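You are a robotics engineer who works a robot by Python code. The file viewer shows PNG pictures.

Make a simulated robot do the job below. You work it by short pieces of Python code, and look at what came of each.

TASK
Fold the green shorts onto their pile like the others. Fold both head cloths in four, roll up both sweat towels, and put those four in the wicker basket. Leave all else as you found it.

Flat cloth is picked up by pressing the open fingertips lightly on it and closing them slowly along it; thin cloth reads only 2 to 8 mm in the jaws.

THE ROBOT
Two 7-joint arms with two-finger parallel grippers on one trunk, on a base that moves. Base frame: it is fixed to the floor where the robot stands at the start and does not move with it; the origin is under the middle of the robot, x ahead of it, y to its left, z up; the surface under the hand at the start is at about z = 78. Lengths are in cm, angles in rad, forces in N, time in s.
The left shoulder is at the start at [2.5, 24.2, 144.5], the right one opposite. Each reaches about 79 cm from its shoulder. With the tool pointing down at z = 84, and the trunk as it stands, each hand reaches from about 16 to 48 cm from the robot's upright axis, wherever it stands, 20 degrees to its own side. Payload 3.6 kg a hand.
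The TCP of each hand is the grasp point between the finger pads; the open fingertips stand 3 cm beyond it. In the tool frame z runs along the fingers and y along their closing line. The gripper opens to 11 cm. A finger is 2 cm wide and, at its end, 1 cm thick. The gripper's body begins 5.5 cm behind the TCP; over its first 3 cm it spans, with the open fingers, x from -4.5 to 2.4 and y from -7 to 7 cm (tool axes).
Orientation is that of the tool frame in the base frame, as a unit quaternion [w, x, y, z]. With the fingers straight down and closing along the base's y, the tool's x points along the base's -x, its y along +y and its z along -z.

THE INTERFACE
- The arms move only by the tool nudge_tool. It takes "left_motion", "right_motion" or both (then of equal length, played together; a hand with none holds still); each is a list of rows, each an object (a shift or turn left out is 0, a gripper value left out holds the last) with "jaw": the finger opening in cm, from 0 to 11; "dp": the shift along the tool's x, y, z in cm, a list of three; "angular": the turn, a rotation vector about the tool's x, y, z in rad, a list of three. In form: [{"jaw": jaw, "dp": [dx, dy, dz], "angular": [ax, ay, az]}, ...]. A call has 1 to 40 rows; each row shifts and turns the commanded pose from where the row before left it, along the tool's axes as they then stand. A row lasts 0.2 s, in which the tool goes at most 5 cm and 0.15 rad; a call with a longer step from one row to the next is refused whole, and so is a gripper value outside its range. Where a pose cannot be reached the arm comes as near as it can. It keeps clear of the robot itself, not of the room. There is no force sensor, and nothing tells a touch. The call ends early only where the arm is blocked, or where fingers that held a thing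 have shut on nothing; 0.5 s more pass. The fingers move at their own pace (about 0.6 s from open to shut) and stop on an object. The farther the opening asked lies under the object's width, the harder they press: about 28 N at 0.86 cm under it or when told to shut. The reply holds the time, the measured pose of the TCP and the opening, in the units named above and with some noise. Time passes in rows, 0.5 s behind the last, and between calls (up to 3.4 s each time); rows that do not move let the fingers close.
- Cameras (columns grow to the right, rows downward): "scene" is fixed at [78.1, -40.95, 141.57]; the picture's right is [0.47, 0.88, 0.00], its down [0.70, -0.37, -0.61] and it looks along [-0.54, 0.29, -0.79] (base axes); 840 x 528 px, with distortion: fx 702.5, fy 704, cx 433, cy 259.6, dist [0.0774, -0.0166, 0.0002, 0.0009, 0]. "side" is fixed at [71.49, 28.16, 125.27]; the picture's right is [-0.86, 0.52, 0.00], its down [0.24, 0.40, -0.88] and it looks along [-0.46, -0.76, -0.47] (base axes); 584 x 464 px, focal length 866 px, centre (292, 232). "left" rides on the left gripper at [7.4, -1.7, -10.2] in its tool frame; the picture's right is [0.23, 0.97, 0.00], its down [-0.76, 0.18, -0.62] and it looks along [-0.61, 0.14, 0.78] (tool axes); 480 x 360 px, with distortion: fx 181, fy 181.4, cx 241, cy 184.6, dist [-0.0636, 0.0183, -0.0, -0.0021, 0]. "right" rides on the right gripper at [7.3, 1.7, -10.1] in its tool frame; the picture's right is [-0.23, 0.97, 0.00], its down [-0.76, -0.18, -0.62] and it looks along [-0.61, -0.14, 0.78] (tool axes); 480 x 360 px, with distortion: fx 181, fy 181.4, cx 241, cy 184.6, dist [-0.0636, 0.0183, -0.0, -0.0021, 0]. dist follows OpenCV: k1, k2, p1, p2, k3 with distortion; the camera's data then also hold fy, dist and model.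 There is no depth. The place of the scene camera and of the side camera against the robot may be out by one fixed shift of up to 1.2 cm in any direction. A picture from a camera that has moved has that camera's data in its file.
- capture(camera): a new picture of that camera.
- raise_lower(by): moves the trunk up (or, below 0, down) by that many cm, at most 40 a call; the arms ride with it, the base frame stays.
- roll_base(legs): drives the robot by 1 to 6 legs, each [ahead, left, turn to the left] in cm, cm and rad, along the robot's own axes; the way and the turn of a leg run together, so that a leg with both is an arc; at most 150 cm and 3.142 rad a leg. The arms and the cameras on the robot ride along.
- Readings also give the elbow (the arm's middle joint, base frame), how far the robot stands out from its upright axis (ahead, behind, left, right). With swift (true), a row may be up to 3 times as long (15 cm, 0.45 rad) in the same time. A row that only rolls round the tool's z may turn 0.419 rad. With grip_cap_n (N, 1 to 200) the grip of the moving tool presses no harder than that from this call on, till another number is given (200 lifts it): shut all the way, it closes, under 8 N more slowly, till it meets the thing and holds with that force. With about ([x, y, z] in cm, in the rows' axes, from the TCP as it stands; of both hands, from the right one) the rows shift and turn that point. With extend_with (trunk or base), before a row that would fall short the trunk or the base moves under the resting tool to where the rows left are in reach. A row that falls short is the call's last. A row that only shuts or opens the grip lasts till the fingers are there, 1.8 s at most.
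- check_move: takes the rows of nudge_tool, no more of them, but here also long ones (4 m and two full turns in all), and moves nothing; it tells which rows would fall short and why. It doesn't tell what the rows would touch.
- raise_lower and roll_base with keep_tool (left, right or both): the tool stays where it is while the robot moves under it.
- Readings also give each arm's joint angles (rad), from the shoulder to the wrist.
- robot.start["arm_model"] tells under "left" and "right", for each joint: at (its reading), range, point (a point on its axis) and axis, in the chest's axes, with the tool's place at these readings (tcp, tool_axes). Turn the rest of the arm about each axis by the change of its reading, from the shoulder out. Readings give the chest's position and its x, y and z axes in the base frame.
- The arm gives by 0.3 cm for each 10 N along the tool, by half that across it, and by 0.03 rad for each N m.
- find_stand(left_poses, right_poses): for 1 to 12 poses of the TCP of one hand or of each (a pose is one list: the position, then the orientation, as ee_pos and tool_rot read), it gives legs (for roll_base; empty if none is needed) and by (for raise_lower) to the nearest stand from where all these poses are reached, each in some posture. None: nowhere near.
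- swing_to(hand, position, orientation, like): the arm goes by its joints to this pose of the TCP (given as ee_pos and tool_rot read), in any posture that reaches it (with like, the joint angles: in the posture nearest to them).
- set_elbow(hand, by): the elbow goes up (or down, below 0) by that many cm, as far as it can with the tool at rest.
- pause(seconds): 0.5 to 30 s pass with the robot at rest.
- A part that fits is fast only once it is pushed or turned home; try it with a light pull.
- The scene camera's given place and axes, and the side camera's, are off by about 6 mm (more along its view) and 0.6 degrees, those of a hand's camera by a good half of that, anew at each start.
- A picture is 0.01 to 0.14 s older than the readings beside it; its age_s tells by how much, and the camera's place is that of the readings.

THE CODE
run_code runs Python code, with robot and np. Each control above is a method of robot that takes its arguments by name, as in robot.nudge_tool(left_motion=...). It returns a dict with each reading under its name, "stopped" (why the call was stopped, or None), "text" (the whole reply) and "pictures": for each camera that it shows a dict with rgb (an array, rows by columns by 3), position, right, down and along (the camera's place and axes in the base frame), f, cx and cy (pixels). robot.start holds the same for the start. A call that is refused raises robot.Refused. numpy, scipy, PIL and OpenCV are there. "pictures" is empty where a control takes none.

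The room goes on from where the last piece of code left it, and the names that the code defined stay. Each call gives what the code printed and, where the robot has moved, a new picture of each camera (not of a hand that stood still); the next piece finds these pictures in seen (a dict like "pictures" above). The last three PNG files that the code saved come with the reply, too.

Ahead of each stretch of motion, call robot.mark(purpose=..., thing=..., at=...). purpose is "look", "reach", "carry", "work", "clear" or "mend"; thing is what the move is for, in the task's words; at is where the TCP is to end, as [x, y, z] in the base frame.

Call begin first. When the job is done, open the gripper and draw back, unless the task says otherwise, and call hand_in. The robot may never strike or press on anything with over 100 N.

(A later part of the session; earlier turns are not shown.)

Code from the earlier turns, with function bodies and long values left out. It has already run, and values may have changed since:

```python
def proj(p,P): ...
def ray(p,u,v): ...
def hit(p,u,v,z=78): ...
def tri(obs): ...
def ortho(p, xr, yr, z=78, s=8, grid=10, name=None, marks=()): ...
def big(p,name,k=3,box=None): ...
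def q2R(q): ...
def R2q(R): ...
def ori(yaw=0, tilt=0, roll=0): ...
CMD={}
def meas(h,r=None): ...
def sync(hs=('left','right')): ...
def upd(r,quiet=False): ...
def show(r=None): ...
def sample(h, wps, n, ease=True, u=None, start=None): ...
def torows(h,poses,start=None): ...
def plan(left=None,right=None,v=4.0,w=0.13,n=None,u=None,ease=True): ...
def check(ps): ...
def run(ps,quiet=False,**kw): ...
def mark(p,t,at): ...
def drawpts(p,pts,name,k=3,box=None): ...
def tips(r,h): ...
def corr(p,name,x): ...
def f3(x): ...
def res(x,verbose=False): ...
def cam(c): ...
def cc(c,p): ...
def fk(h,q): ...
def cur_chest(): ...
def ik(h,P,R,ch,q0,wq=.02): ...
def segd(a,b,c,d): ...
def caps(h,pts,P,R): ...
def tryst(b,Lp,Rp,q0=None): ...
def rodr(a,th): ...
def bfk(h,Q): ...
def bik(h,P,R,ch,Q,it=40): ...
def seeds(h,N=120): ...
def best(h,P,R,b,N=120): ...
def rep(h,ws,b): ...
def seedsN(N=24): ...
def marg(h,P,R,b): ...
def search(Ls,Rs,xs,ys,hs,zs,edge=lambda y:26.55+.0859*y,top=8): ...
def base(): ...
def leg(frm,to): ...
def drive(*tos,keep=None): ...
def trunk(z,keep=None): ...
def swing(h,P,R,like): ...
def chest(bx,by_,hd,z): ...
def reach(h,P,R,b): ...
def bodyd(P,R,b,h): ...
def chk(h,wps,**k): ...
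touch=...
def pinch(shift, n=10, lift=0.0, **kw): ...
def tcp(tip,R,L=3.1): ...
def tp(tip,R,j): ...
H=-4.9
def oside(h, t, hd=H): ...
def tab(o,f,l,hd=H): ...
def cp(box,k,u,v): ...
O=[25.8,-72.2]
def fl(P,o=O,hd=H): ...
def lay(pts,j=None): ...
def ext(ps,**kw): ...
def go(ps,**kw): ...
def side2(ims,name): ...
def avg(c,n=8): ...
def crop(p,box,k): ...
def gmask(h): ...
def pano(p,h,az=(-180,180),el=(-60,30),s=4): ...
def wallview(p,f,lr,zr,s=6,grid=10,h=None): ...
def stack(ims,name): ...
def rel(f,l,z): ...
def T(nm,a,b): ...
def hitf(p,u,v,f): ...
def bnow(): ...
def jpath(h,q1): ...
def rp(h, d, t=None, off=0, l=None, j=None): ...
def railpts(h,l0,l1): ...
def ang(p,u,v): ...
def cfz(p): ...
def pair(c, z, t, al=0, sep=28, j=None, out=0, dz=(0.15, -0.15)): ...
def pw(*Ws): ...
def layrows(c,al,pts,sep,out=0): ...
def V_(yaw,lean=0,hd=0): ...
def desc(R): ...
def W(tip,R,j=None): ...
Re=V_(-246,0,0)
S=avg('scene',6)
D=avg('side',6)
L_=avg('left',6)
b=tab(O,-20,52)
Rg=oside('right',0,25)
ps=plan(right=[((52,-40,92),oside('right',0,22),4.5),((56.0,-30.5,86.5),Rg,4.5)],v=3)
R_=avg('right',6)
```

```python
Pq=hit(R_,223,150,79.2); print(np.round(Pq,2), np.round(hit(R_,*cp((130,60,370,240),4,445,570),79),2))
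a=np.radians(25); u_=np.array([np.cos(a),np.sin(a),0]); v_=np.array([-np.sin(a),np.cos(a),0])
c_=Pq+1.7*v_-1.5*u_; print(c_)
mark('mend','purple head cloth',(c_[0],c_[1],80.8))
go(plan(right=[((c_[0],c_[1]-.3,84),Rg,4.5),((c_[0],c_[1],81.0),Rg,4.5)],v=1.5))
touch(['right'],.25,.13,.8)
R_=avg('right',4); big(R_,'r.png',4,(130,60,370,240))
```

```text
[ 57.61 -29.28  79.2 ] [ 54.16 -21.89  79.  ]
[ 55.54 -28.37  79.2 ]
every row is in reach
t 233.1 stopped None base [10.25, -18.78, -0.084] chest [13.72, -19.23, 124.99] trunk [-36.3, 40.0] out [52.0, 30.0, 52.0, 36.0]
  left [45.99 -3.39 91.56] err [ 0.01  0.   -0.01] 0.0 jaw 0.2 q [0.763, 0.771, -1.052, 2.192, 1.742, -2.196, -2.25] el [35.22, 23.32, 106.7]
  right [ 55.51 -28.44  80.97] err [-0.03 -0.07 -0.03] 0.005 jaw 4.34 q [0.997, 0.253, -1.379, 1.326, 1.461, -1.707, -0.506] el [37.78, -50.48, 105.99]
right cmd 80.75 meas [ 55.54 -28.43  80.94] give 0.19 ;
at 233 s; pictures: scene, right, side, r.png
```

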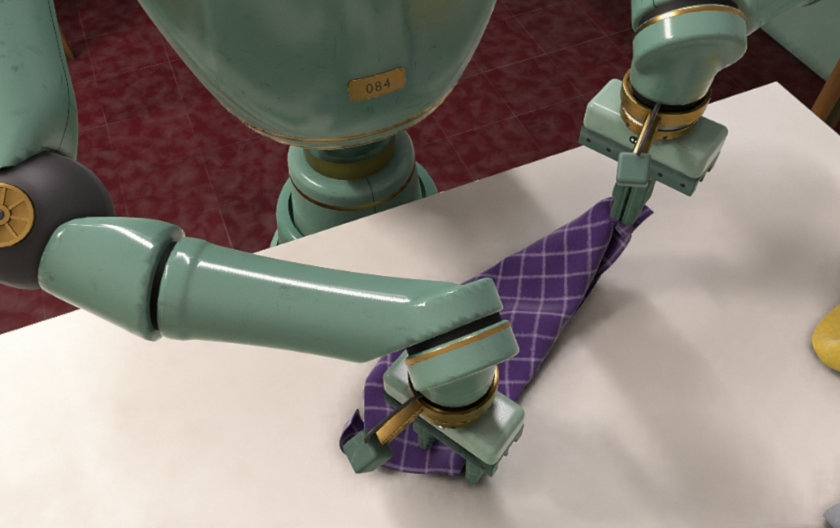

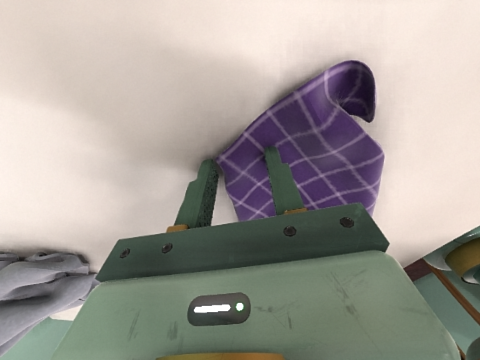

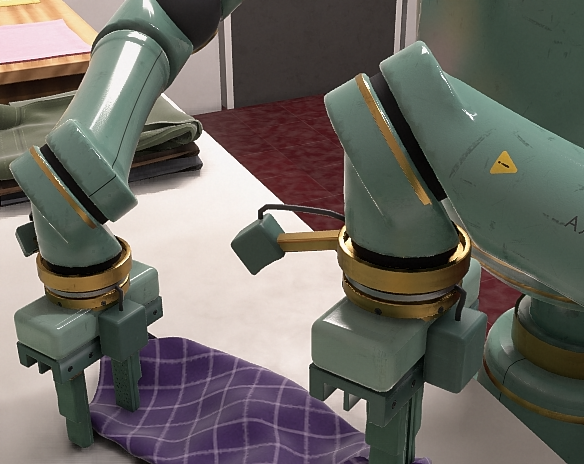

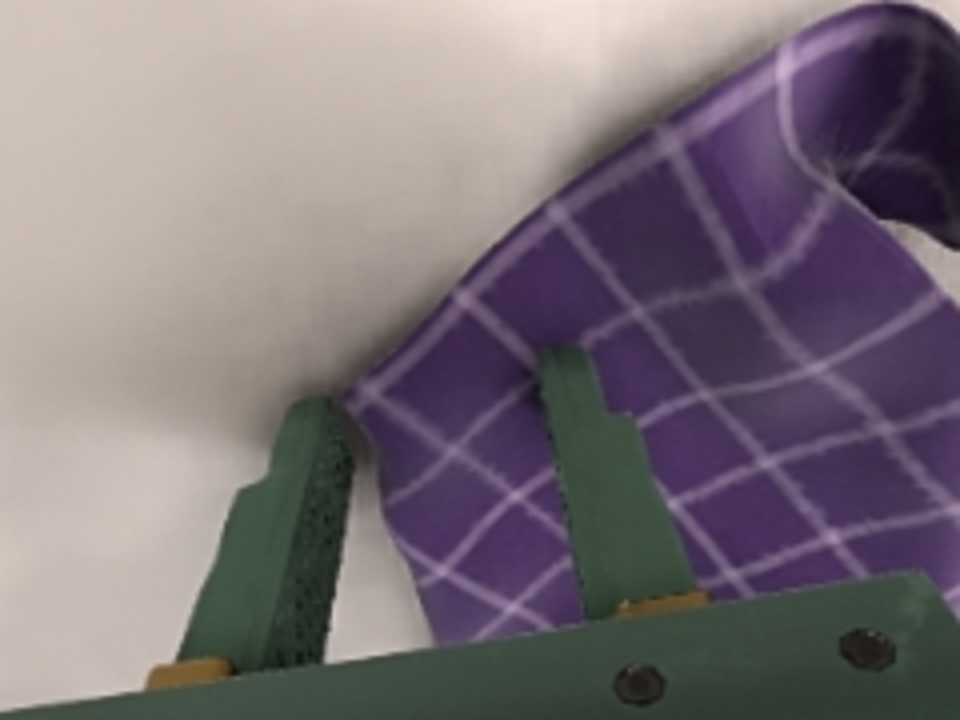

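```python
pinch({'right':(0,0,0)},8)
p0=CMD['right'][0].copy()
Rl=oside('right',20,25)
wr=[(p0+[0.3,0,3],Rg,0),W((58,-28,88),oside('right',12,25),0),W((60,-28,94),Rl,0)]
mark('mend','purple head cloth',wr[-1][0])
go(plan(right=wr,left=[W((47,-3.5,92),Re,0)],v=2))
```

```text
t 242.0 stopped None base [10.25, -18.78, -0.084] chest [13.68, -19.22, 124.99] trunk [-36.3, 40.0] out [52.0, 30.0, 52.0, 36.0]
  left [45.96 -3.39 91.57] err [-0.02  0.    0.  ] 0.0 jaw 0.2 q [0.763, 0.771, -1.052, 2.192, 1.742, -2.196, -2.25] el [35.19, 23.32, 106.71]
  right [ 55.56 -28.43  80.93] err [ 0.02 -0.06  0.18] 0.004 jaw 0.72 q [0.995, 0.251, -1.377, 1.321, 1.461, -1.703, -0.517] el [37.8, -50.52, 106.0]
every row is in reach
t 244.6 stopped None base [10.25, -18.78, -0.084] chest [13.72, -19.24, 124.99] trunk [-36.3, 40.0] out [54.0, 30.0, 52.0, 42.0]
  left [46.99 -3.54 95.14] err [-0.01 -0.04  0.04] 0.004 jaw 0.2 q [0.894, 0.78, -1.073, 2.208, 1.897, -2.25, -2.171] el [37.32, 23.3, 109.09]
  right [ 59.   -28.45  96.89] err [-0.04 -0.   -0.02] 0.004 jaw 0.22 q [1.162, 0.438, -1.26, 1.775, 1.456, -1.763, -0.316] el [38.91, -56.3, 111.42]
at 245 s; pictures: scene, right, left, side
```

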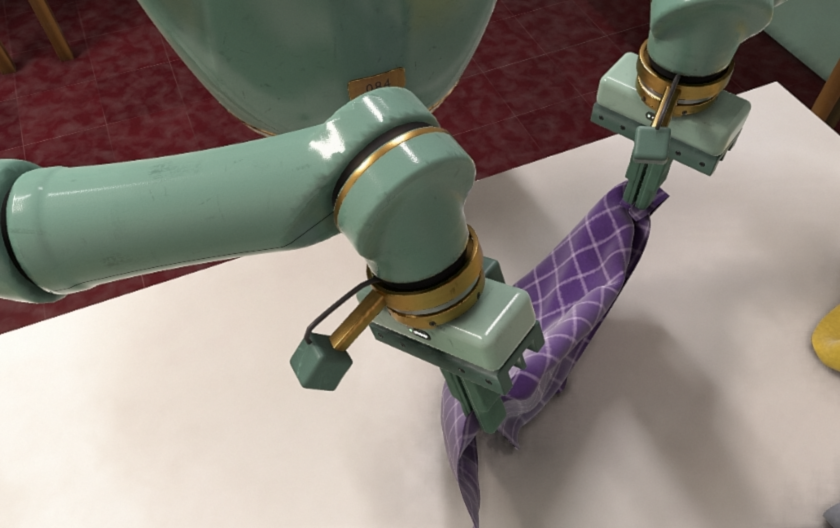

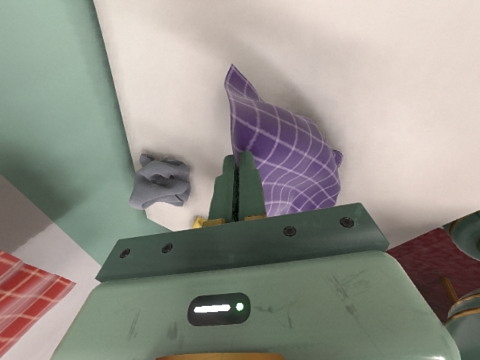

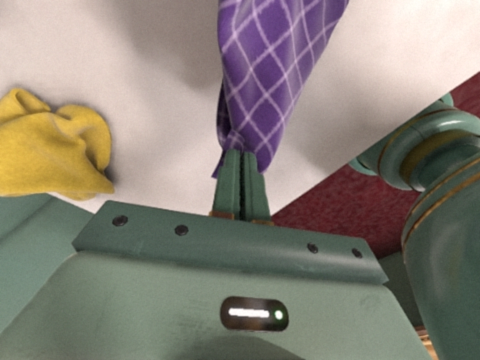

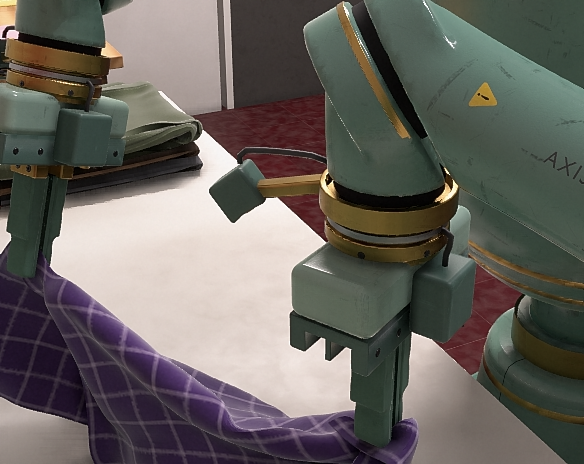

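```python
S=avg('scene',6); D=avg('side',6); L_=avg('left',6); R_=avg('right',6)
big(S,'s.png',3,(400,170,700,528)); big(D,'d.png',2.5,(0,230,450,464)); 
side2([crop(R_,(190,40,380,230),4),crop(L_,(190,0,380,190),4)],'h.png')
```

```text
at 245 s; pictures: s.png, d.png, h.png
```

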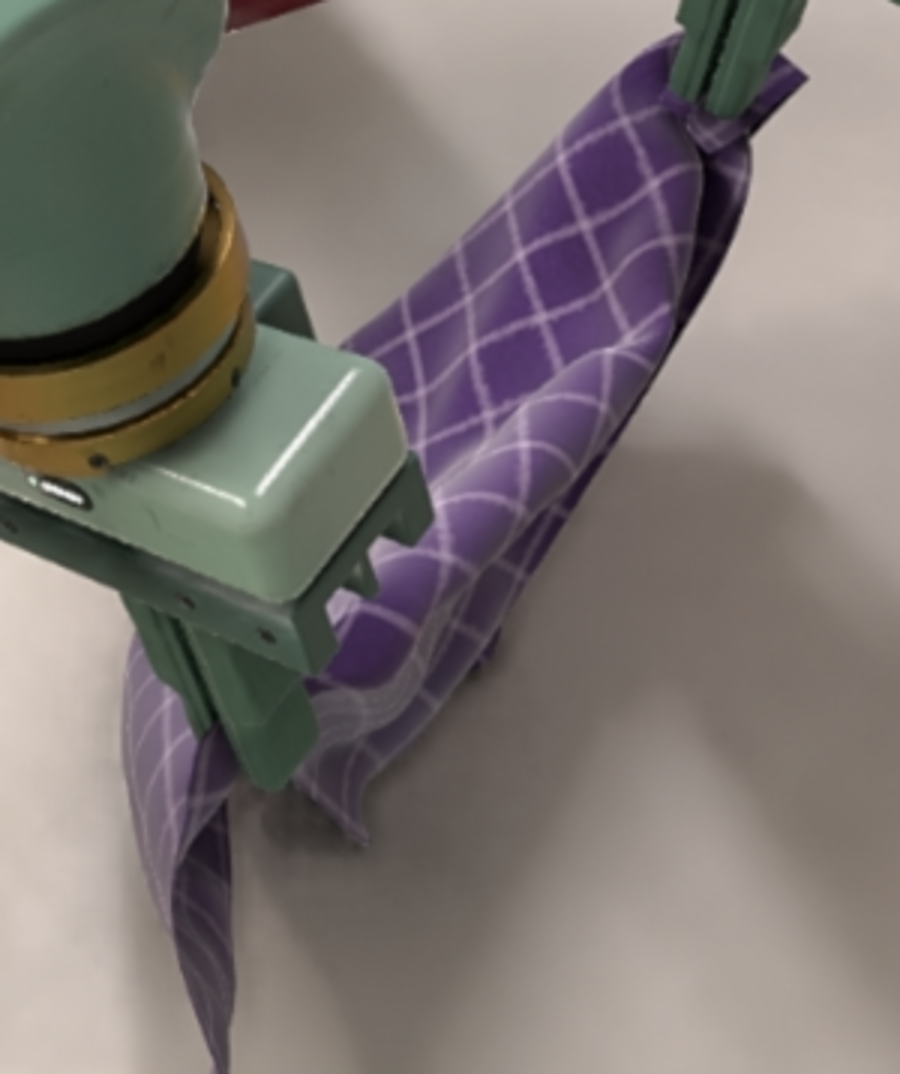

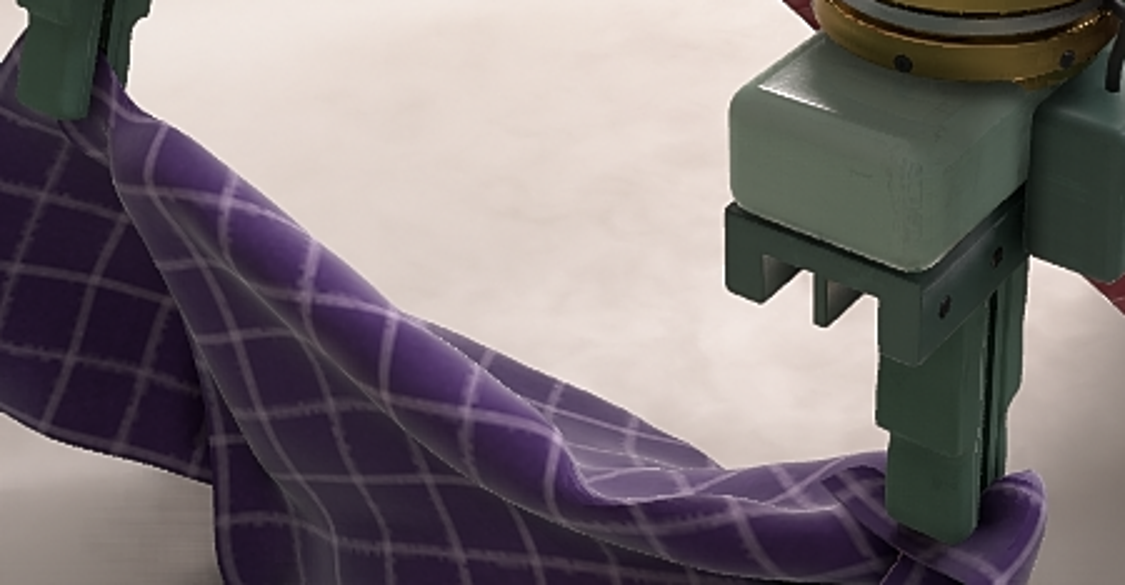

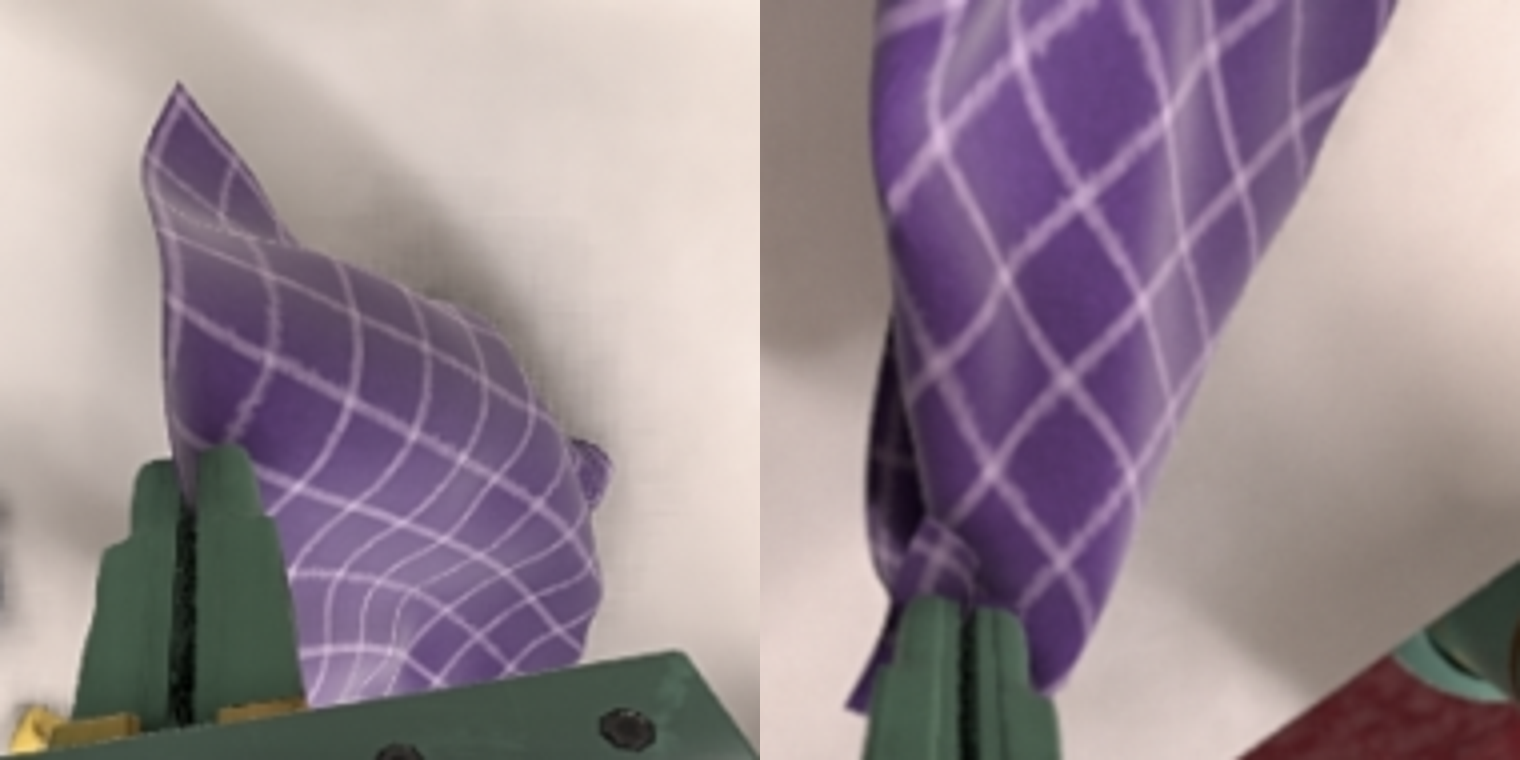

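```python
bx=(400,170,700,528)
for z in (78,79,80): print(z,np.round(hit(S,*cp(bx,3,365,845),z),1),np.round(hit(S,*cp(bx,3,490,660),z),1), np.round(hit(R_,*cp((190,40,380,230),4,600,460),z),1))
print(tri([(S,*cp(bx,3,222,1074)),(R_,*cp((190,40,380,230),4,180,84))]))
```

```text
78 [ 58.3 -22.5  78. ] [ 54.9 -15.5  78. ] [ 47.7 -23.6  78. ]
79 [ 58.6 -22.8  79. ] [ 55.3 -15.9  79. ] [ 48.  -24.1  79. ]
80 [ 58.9 -23.1  80. ] [ 55.6 -16.3  80. ] [ 48.4 -24.6  80. ]
(array([ 64.37, -32.52,  86.33]), [np.float64(1.076013231565049), np.float64(1.0760132315650588)])
at 245 s; pictures: none, as the robot has not moved
```

```python
Ra_=oside('right',10,15); Rb_=oside('right',0,10)
wr=[W((56,-29,91),Rl,0),W((50,-30.5,86),Ra_,0),W((45,-31.5,81.5),Rb_,0)]
wl=[W((45.5,-3,90),Re,0),W((43.5,-2.5,87),Re,0),W((41.5,-2,84.5),V_(-243,0,0),0)]
mark('mend','purple head cloth',wr[-1][0])
go(plan(right=wr,left=wl,v=1.8))
S=avg('scene',4); big(S,'s.png',2.5,(300,150,700,528))
```

```text
every row is in reach
t 248.4 stopped None base [10.25, -18.78, -0.084] chest [13.71, -19.23, 125.0] trunk [-36.3, 40.0] out [42.0, 30.0, 53.0, 43.0]
  left [41.49 -2.05 87.63] err [-0.01 -0.05  0.03] 0.006 jaw 0.2 q [0.581, 0.833, -1.063, 2.271, 1.527, -2.08, -2.257] el [31.2, 24.99, 105.3]
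  right [ 44.97 -31.51  84.52] err [-0.03 -0.01 -0.08] 0.007 jaw 0.22 q [0.937, 0.52, -1.435, 1.904, 1.494, -1.878, 0.115] el [34.08, -58.2, 106.1]
at 248 s; pictures: scene, right, left, side, s.png
```

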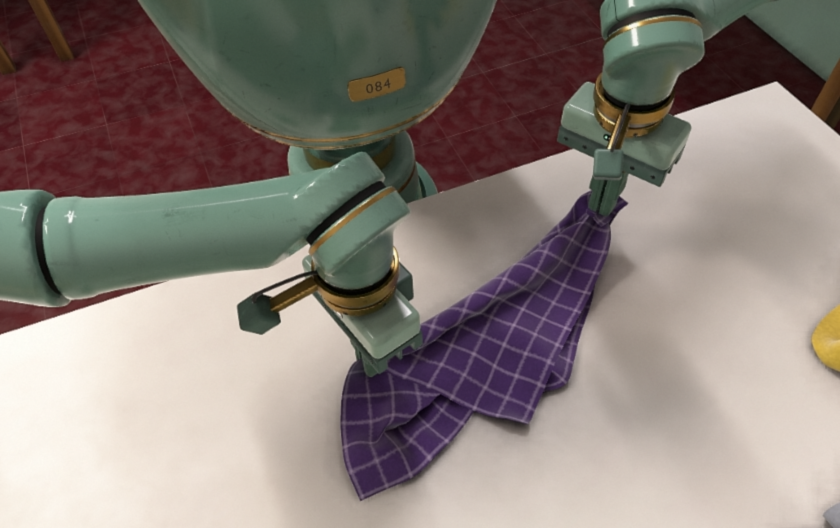

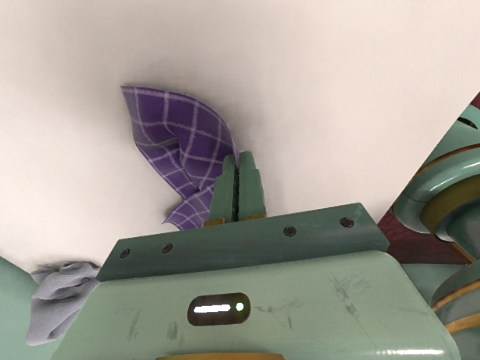

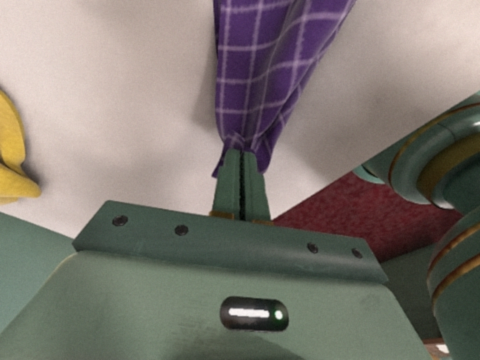

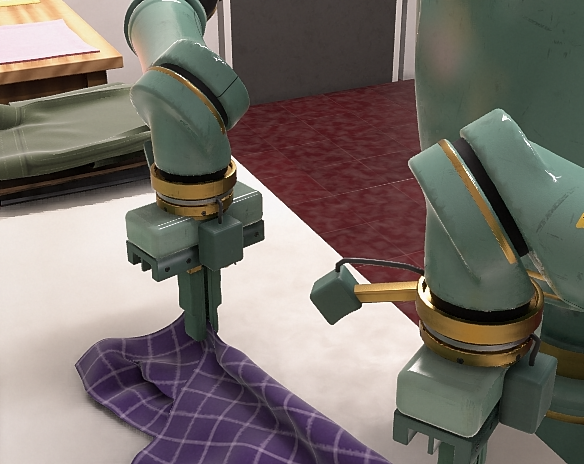

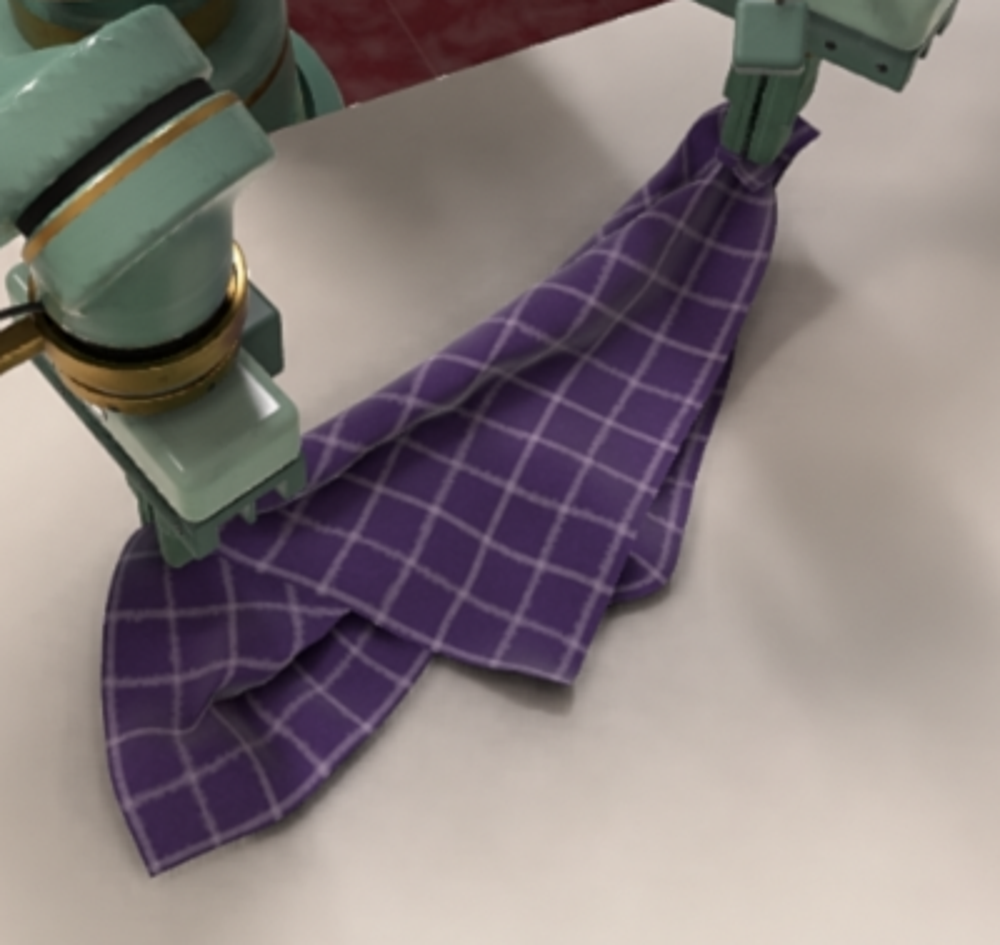

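```python
bx=(300,150,700,528)
K4=hit(S,*cp(bx,2.5,572,686),78.6); e1=hit(S,*cp(bx,2.5,665,480),79); e2=hit(S,*cp(bx,2.5,380,622),79)
print(K4,e1,e2,np.degrees(np.arctan2(*(e1-K4)[1::-1])),np.degrees(np.arctan2(*(e2-K4)[1::-1])))
hd=np.degrees(np.arctan2(*(e1-K4)[1::-1]))-90
a=np.radians(hd); u_=np.array([np.cos(a),np.sin(a),0]); v_=np.array([-np.sin(a),np.cos(a),0])
c_=K4+1.9*v_-1.75*u_; print(c_,hd)
Rg=oside('right',0,hd)
p0=CMD['right'][0].copy()
mark('mend','purple head cloth',(c_[0],c_[1],83.5))
ps={'right':[(p0,Rb_,1.5),(p0+[0,0,.2],Rb_,3.0)]}
ps=ext(ps,right=[(p0+[1.5,.8,3.5],Rb_,4),((c_[0]-3.5,c_[1]-3,87),oside('right',0,hd-8),4.5),((c_[0],c_[1],83.6),Rg,4.5)],v=2.5)
go(ps)
R_=avg('right',4); big(R_,'r.png',4,(130,60,370,240))
```

```text
[ 56.57 -20.66  78.6 ] [ 50.92 -12.55  79.  ] [ 50.95 -25.94  79.  ] 124.84184381460697 -136.76612331586145
[ 54.05 -20.1   78.6 ] 34.841843814606975
every row is in reach
t 251.6 stopped None base [10.25, -18.78, -0.084] chest [13.71, -19.23, 125.0] trunk [-36.3, 40.0] out [50.0, 30.0, 53.0, 30.0]
  left [41.45 -2.02 87.59] err [-0.05 -0.02 -0.01] 0.006 jaw 0.2 q [0.579, 0.834, -1.063, 2.271, 1.525, -2.08, -2.258] el [31.19, 25.12, 105.27]
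  right [ 54.02 -20.17  83.5 ] err [-0.03 -0.07 -0.1 ] 0.002 jaw 4.52 q [1.028, 0.065, -1.401, 1.281, 1.492, -1.803, -0.51] el [39.09, -44.71, 106.49]
at 252 s; pictures: scene, right, side, r.png
```

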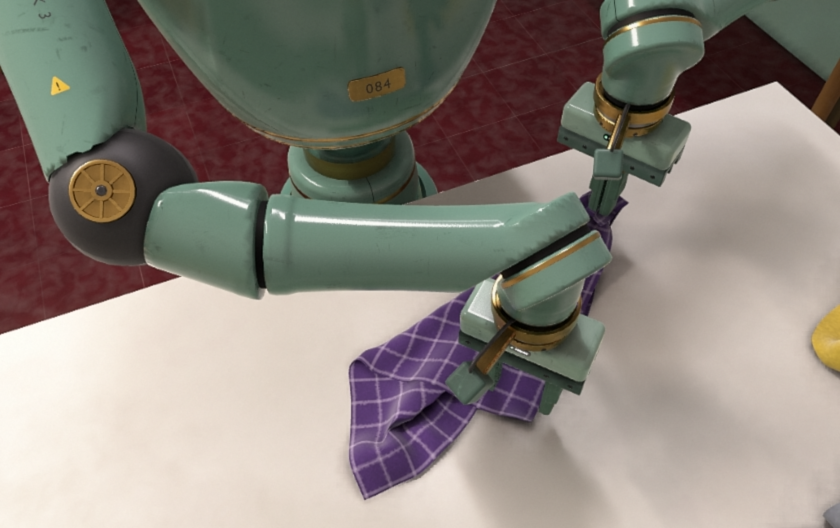

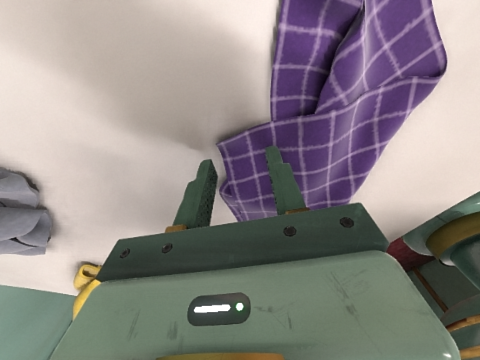

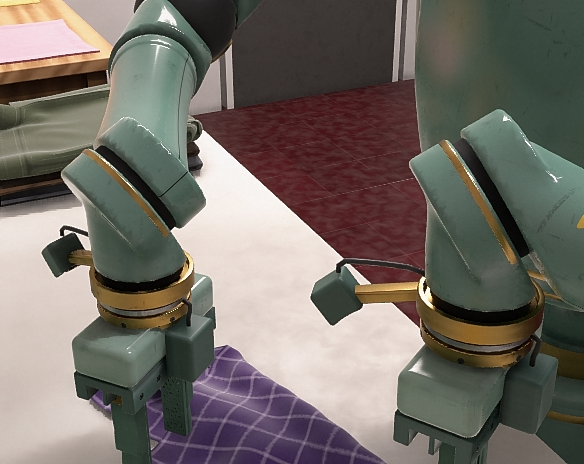

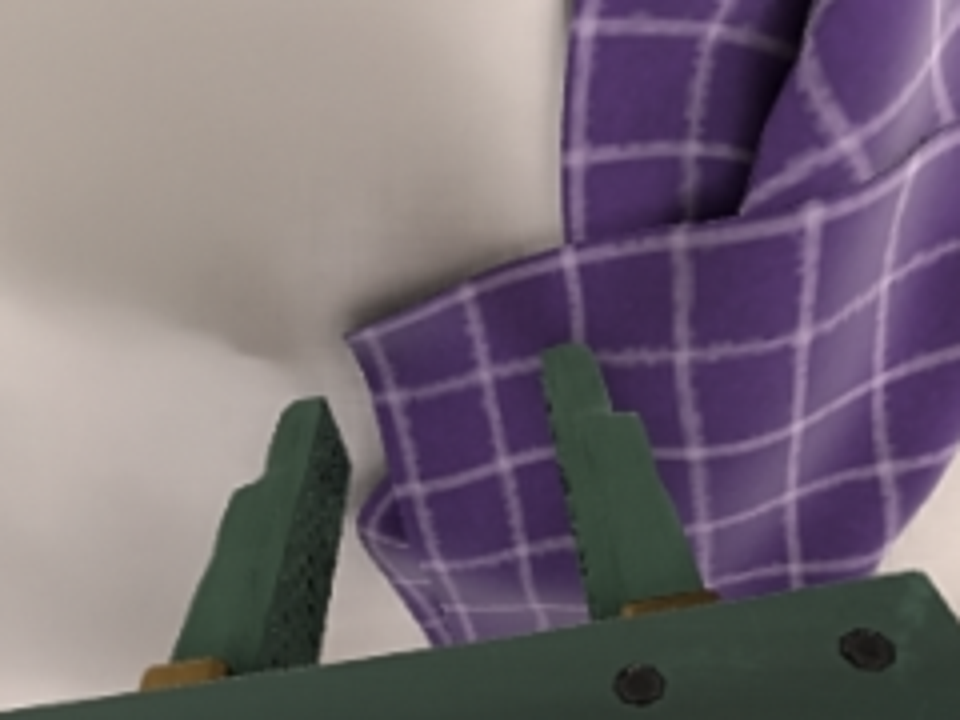

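```python
K4h=hit(R_,215.8,144,78.8); print(K4h,K4)
c_=K4h+1.8*v_-1.7*u_; print(c_)
go(plan(right=[((c_[0],c_[1],80.85),Rg,4.3)],v=1.2))
touch(['right'],.2,.13,.6)
R_=avg('right',4); im1=crop(R_,(130,60,370,240),3)
pinch({'right':(0,0,0)},8)
R_=avg('right',4); side2([im1,crop(R_,(130,60,370,240),3)],'r.png')
```

```text
[ 56.44 -20.22  78.8 ] [ 56.57 -20.66  78.6 ]
[ 54.01 -19.72  78.8 ]
every row is in reach
t 252.7 stopped None base [10.25, -18.78, -0.084] chest [13.66, -19.23, 125.01] trunk [-36.3, 40.0] out [50.0, 30.0, 53.0, 30.0]
  left [41.41 -2.   87.62] err [-0.09  0.    0.02] 0.006 jaw 0.2 q [0.578, 0.834, -1.063, 2.271, 1.524, -2.08, -2.258] el [31.19, 25.12, 105.27]
  right [ 53.99 -19.79  80.95] err [-0.02 -0.07  0.1 ] 0.005 jaw 4.22 q [0.991, 0.03, -1.41, 1.19, 1.426, -1.726, -0.578] el [38.41, -43.51, 105.6]
right cmd 80.65 meas [ 54.01 -19.77  80.94] give 0.29 ; 
t 261.6 stopped None base [10.25, -18.78, -0.084] chest [13.66, -19.23, 124.97] trunk [-36.3, 40.0] out [50.0, 30.0, 53.0, 30.0]
  left [41.4  -2.   87.62] err [-0.1   0.    0.02] 0.006 jaw 0.2 q [0.578, 0.834, -1.063, 2.271, 1.524, -2.08, -2.258] el [31.19, 25.12, 105.27]
  right [ 53.95 -19.67  80.93] err [-0.06  0.05  0.28] 0.006 jaw 0.23 q [0.99, 0.028, -1.414, 1.192, 1.419, -1.726, -0.579] el [38.39, -43.5, 105.6]
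at 262 s; pictures: scene, right, side, r.png
```

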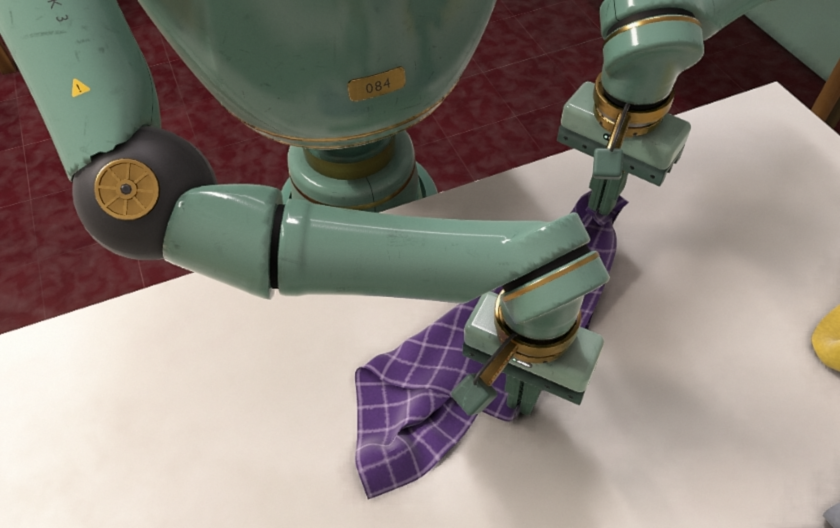

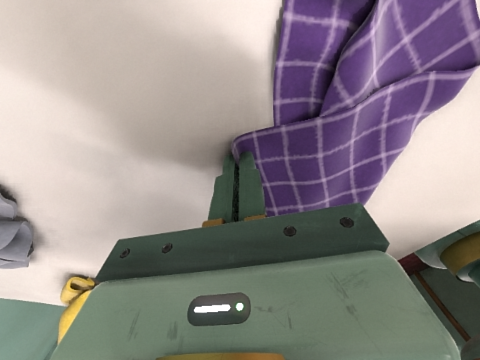

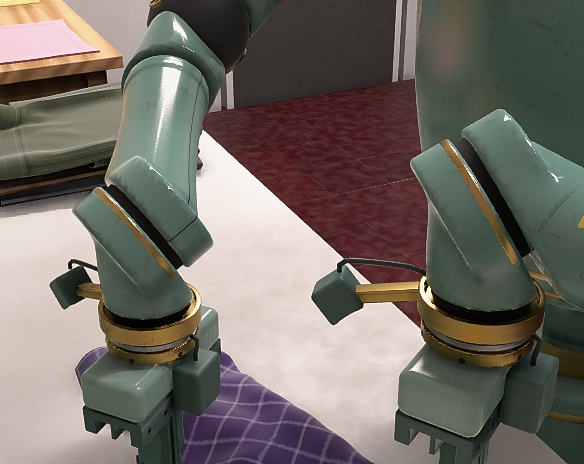

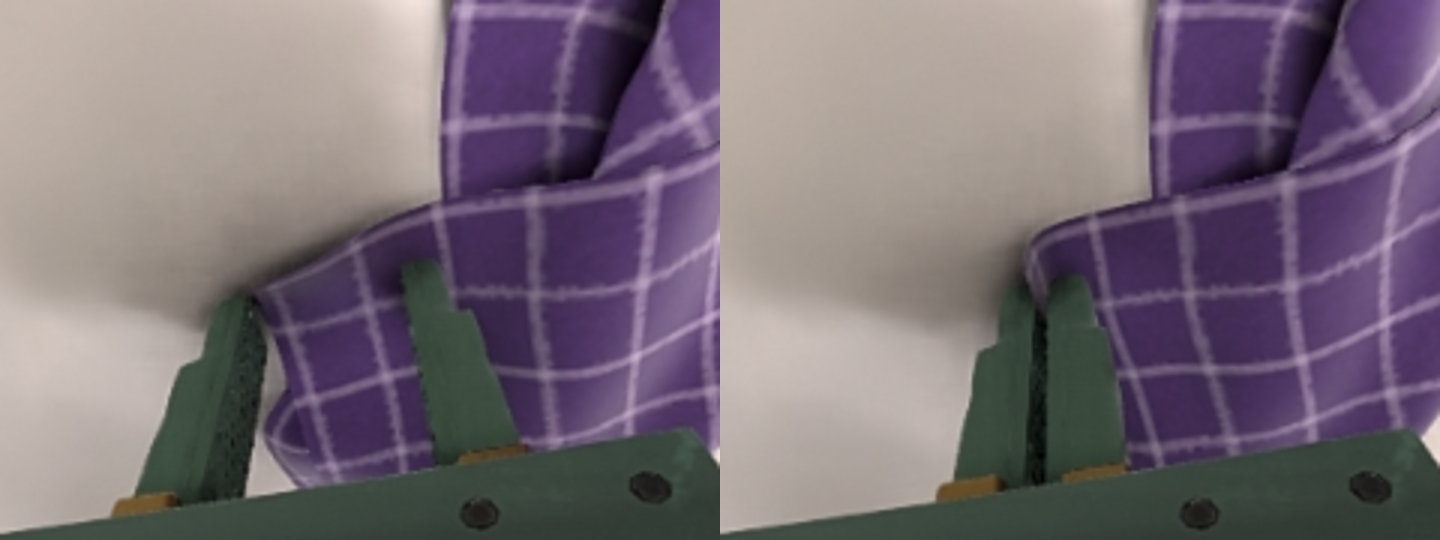

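```python
S=avg('scene',10); L_=avg('left',10)
side2([crop(S,(560,170,650,260),8),crop(L_,(195,105,285,195),8)],'h.png')
```

```text
at 262 s; pictures: h.png
```

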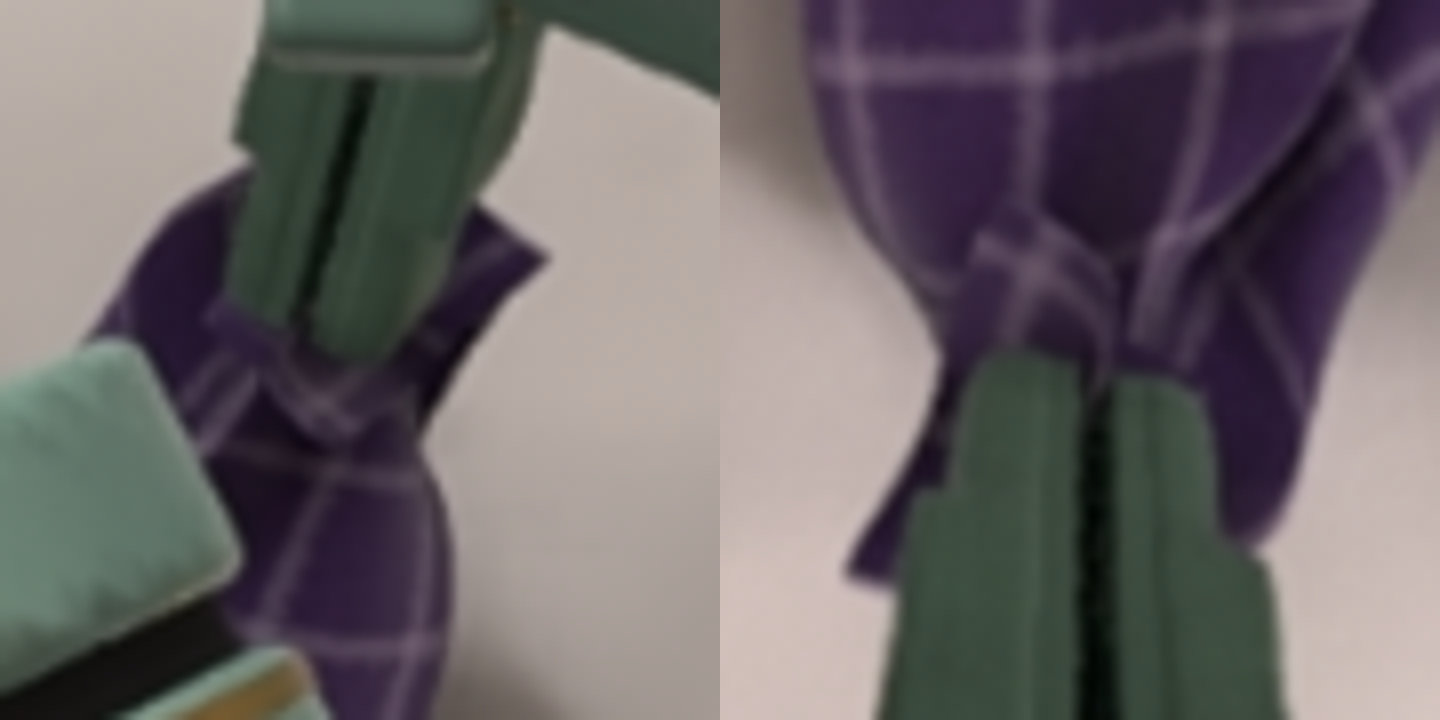

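```python
C=(20.5,52); AL=25
T=layrows(C,AL,[(-1,116,8,0)],29.0); print(T)
pr=CMD['right'][0].copy()
wl=[W((42,-2,89),V_(-220,0,0),0),W((44,-3.5,101),V_(-160,0,0),0),W((45,-6,111),V_(-105,3,20),0),T['left'][0]]
wr=[(pr+[0,-.6,5],Rg,0),W((54.5,-26,97),oside('right',3,30),0),W((54.5,-32,110),oside('right',6,24),0),T['right'][0]]
ps=plan(left=wl,right=wr,v=3,w=.13,u=[0,.14,.48,.8,1])
print(len(ps['left']),[round(np.linalg.norm(a[0]-b[0]),1) for a,b in zip(ps['left'],ps['right'])])
mark('mend','purple head cloth',T['right'][0][0])
go(ps)
```

```text
{'left': [(array([ 56.65,  -8.86, 119.22]), Rotation.from_matrix(array([[ 0.5 ,  0.86,  0.12],
                            [ 0.87, -0.49, -0.07],
                            [-0.  ,  0.14, -0.99]])), 0)], 'right': [(array([ 42.2 , -34.  , 118.92]), Rotation.from_matrix(array([[-0.5 , -0.86,  0.12],
                            [-0.87,  0.49, -0.07],
                            [-0.  , -0.14, -0.99]])), 0)]}
39 [np.float64(22.8), np.float64(22.7), np.float64(22.7), np.float64(22.8), np.float64(22.8), np.float64(22.8), np.float64(22.9), np.float64(22.9), np.float64(23.1), np.float64(23.2), np.float64(23.4), np.float64(23.6), np.float64(23.8), np.float64(24.0), np.float64(24.3), np.float64(24.5), np.float64(24.8), np.float64(25.0), np.float64(25.2), np.float64(25.5), np.float64(25.7), np.float64(26.0), np.float64(26.3), np.float64(26.6), np.float64(26.9), np.float64(27.1), np.float64(27.4), np.float64(27.5), np.float64(27.7), np.float64(27.7), np.float64(27.6), np.float64(27.2), np.float64(26.5), np.float64(26.0), np.float64(25.9), np.float64(26.4), np.float64(27.6), np.float64(28.6), np.float64(29.0)]
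every row is in reach
t 270.2 stopped None base [10.25, -18.78, -0.084] chest [13.73, -19.25, 124.98] trunk [-36.3, 40.0] out [51.0, 30.0, 47.0, 46.0]
  left [ 56.62  -8.87 119.18] err [-0.03 -0.01 -0.04] 0.004 jaw 0.2 q [1.785, 0.623, -1.288, 1.85, 2.457, -2.236, 0.03] el [45.51, 18.4, 128.81]
  right [ 42.18 -34.04 118.8 ] err [-0.02 -0.04 -0.12] 0.003 jaw 0.22 q [2.128, 0.632, -1.559, 2.257, 2.567, -1.979, 1.143] el [36.41, -61.48, 136.8]
at 270 s; pictures: scene, right, left, side
```

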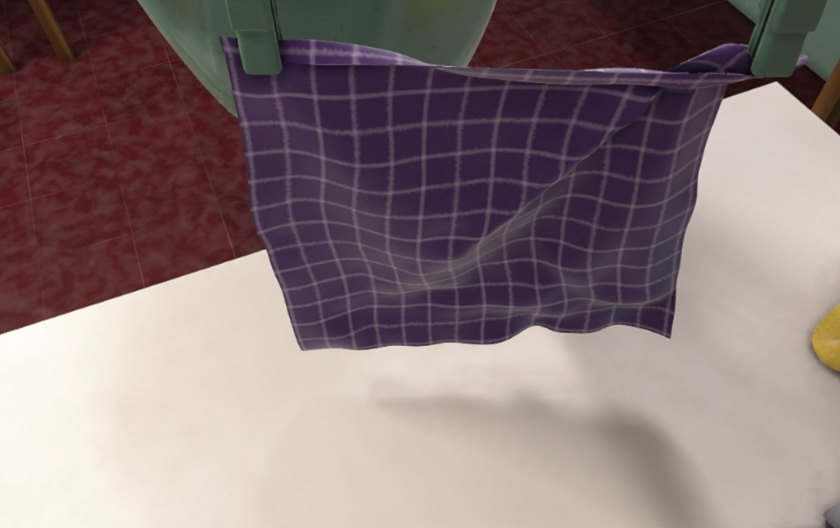

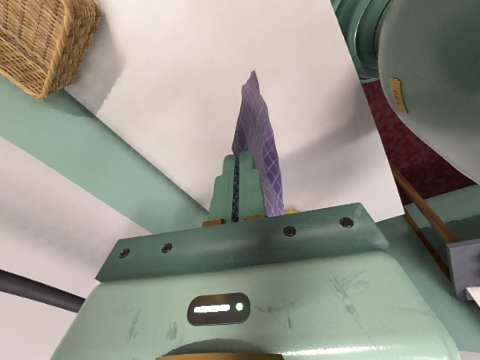

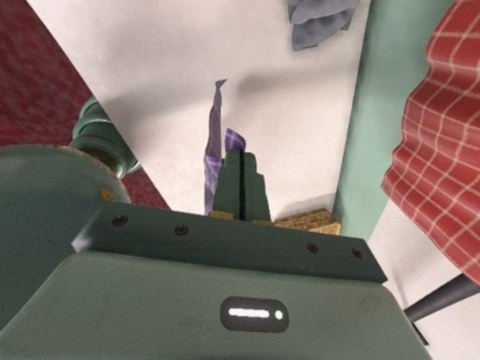

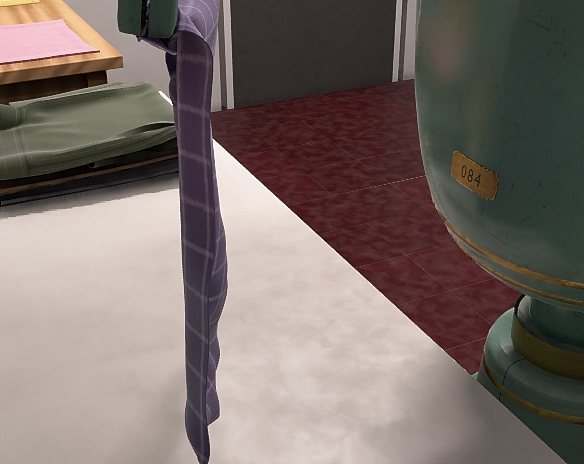

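```python
S=avg('scene',6); L_=avg('left',10); D=avg('side',6)
big(S,'s.png',4,(540,0,840,160))
side2([crop(D,(100,0,250,130),5),crop(L_,(180,100,300,204),6.25)],'h.png')
```

```text
at 272 s; pictures: s.png, h.png
```

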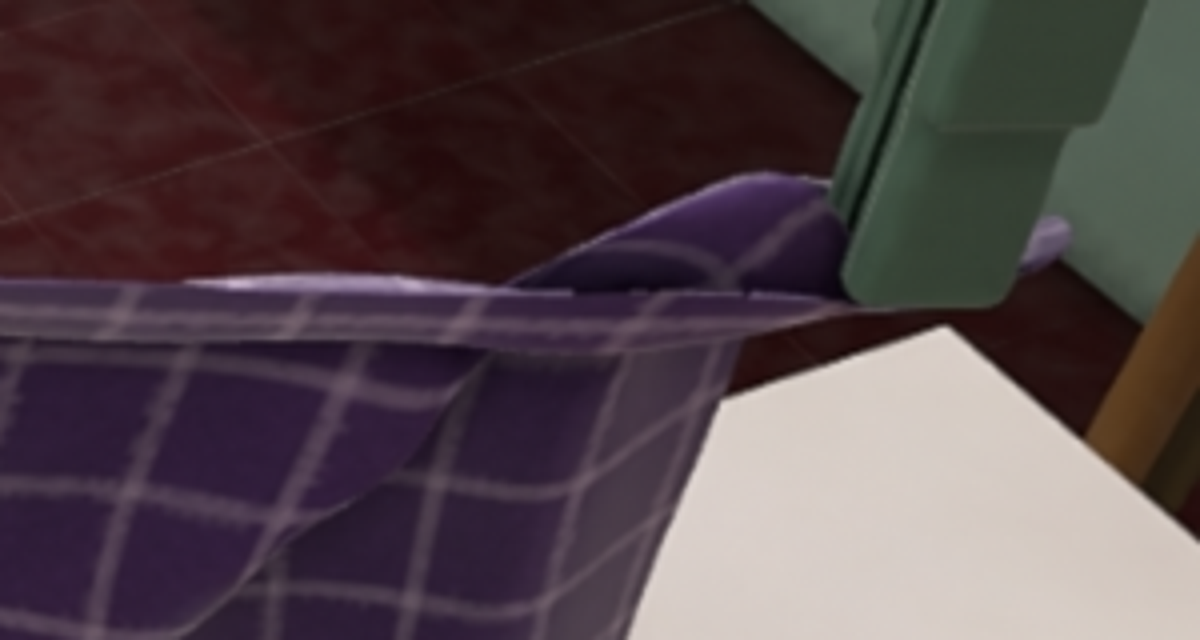

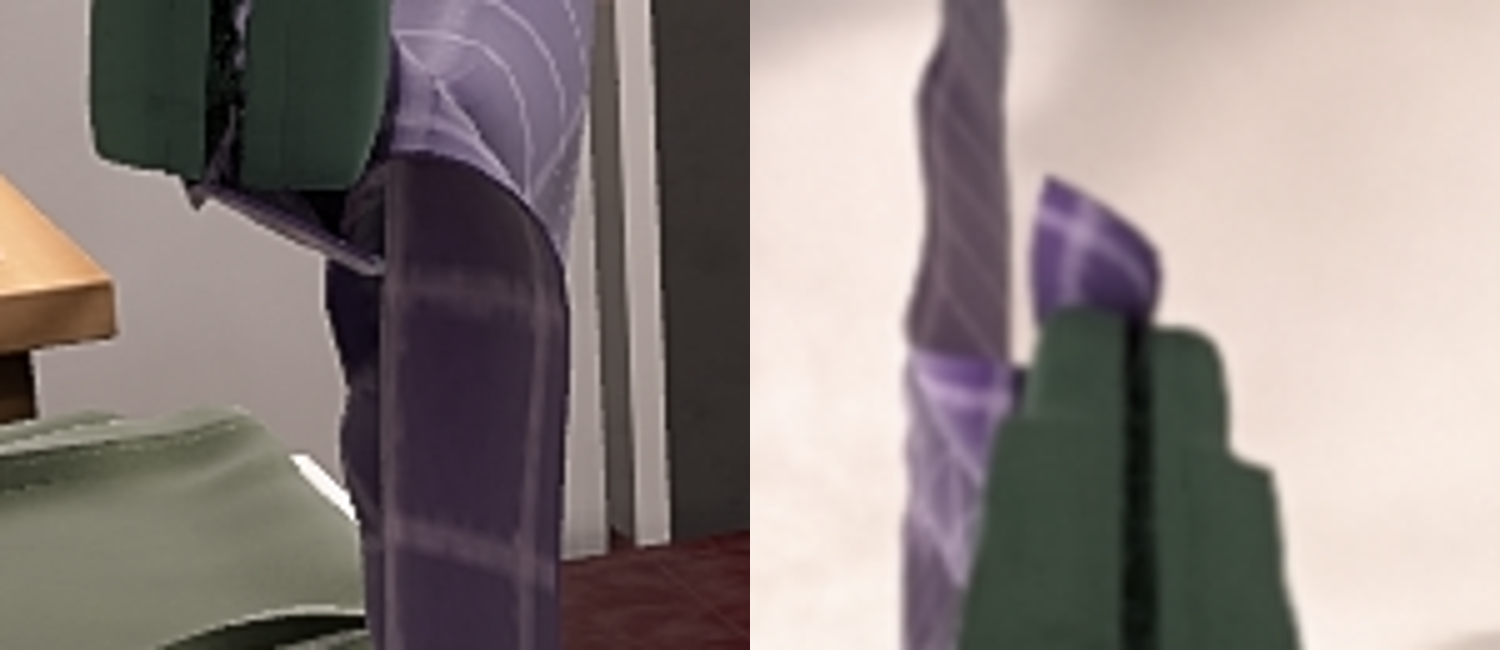

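```python
R_=avg('right',6)
print(tri([(S,302,349),(R_,254,70)])); print(tri([(S,670,338),(L_,227,79)]))
a=np.radians(H-AL); n_=np.array([np.cos(a),np.sin(a),0]); t_=np.array([-np.sin(a),np.cos(a),0]); print(H,n_)
C3=np.r_[tab(O,*C),0]
def sw(P): d=np.array(P)-C3; return np.round([d@n_,d@t_,P[2]],1)
for h in CMD: print(h,sw(CMD[h][0]+CMD[h][1].apply([0,0,3.1])))
print(sw(tri([(S,302,349),(R_,254,70)])[0]),sw(tri([(S,670,338),(L_,227,79)])[0]))
big(S,'s.png',2,(200,0,840,380))
```

```text
(array([ 41.57, -37.17,  83.44]), [np.float64(0.06784968173730911), np.float64(0.06784968173730933)])
(array([58.62, -8.09, 87.45]), [np.float64(0.06338796142445507), np.float64(0.06338796142446187)])
-4.9 [ 0.87 -0.5   0.  ]
left [ -1.   14.5 116.2]
right [ -1.  -14.5 115.8]
[ -0.4 -17.6  83.4] [-0.1 16.1 87.4]
at 272 s; pictures: s.png
```

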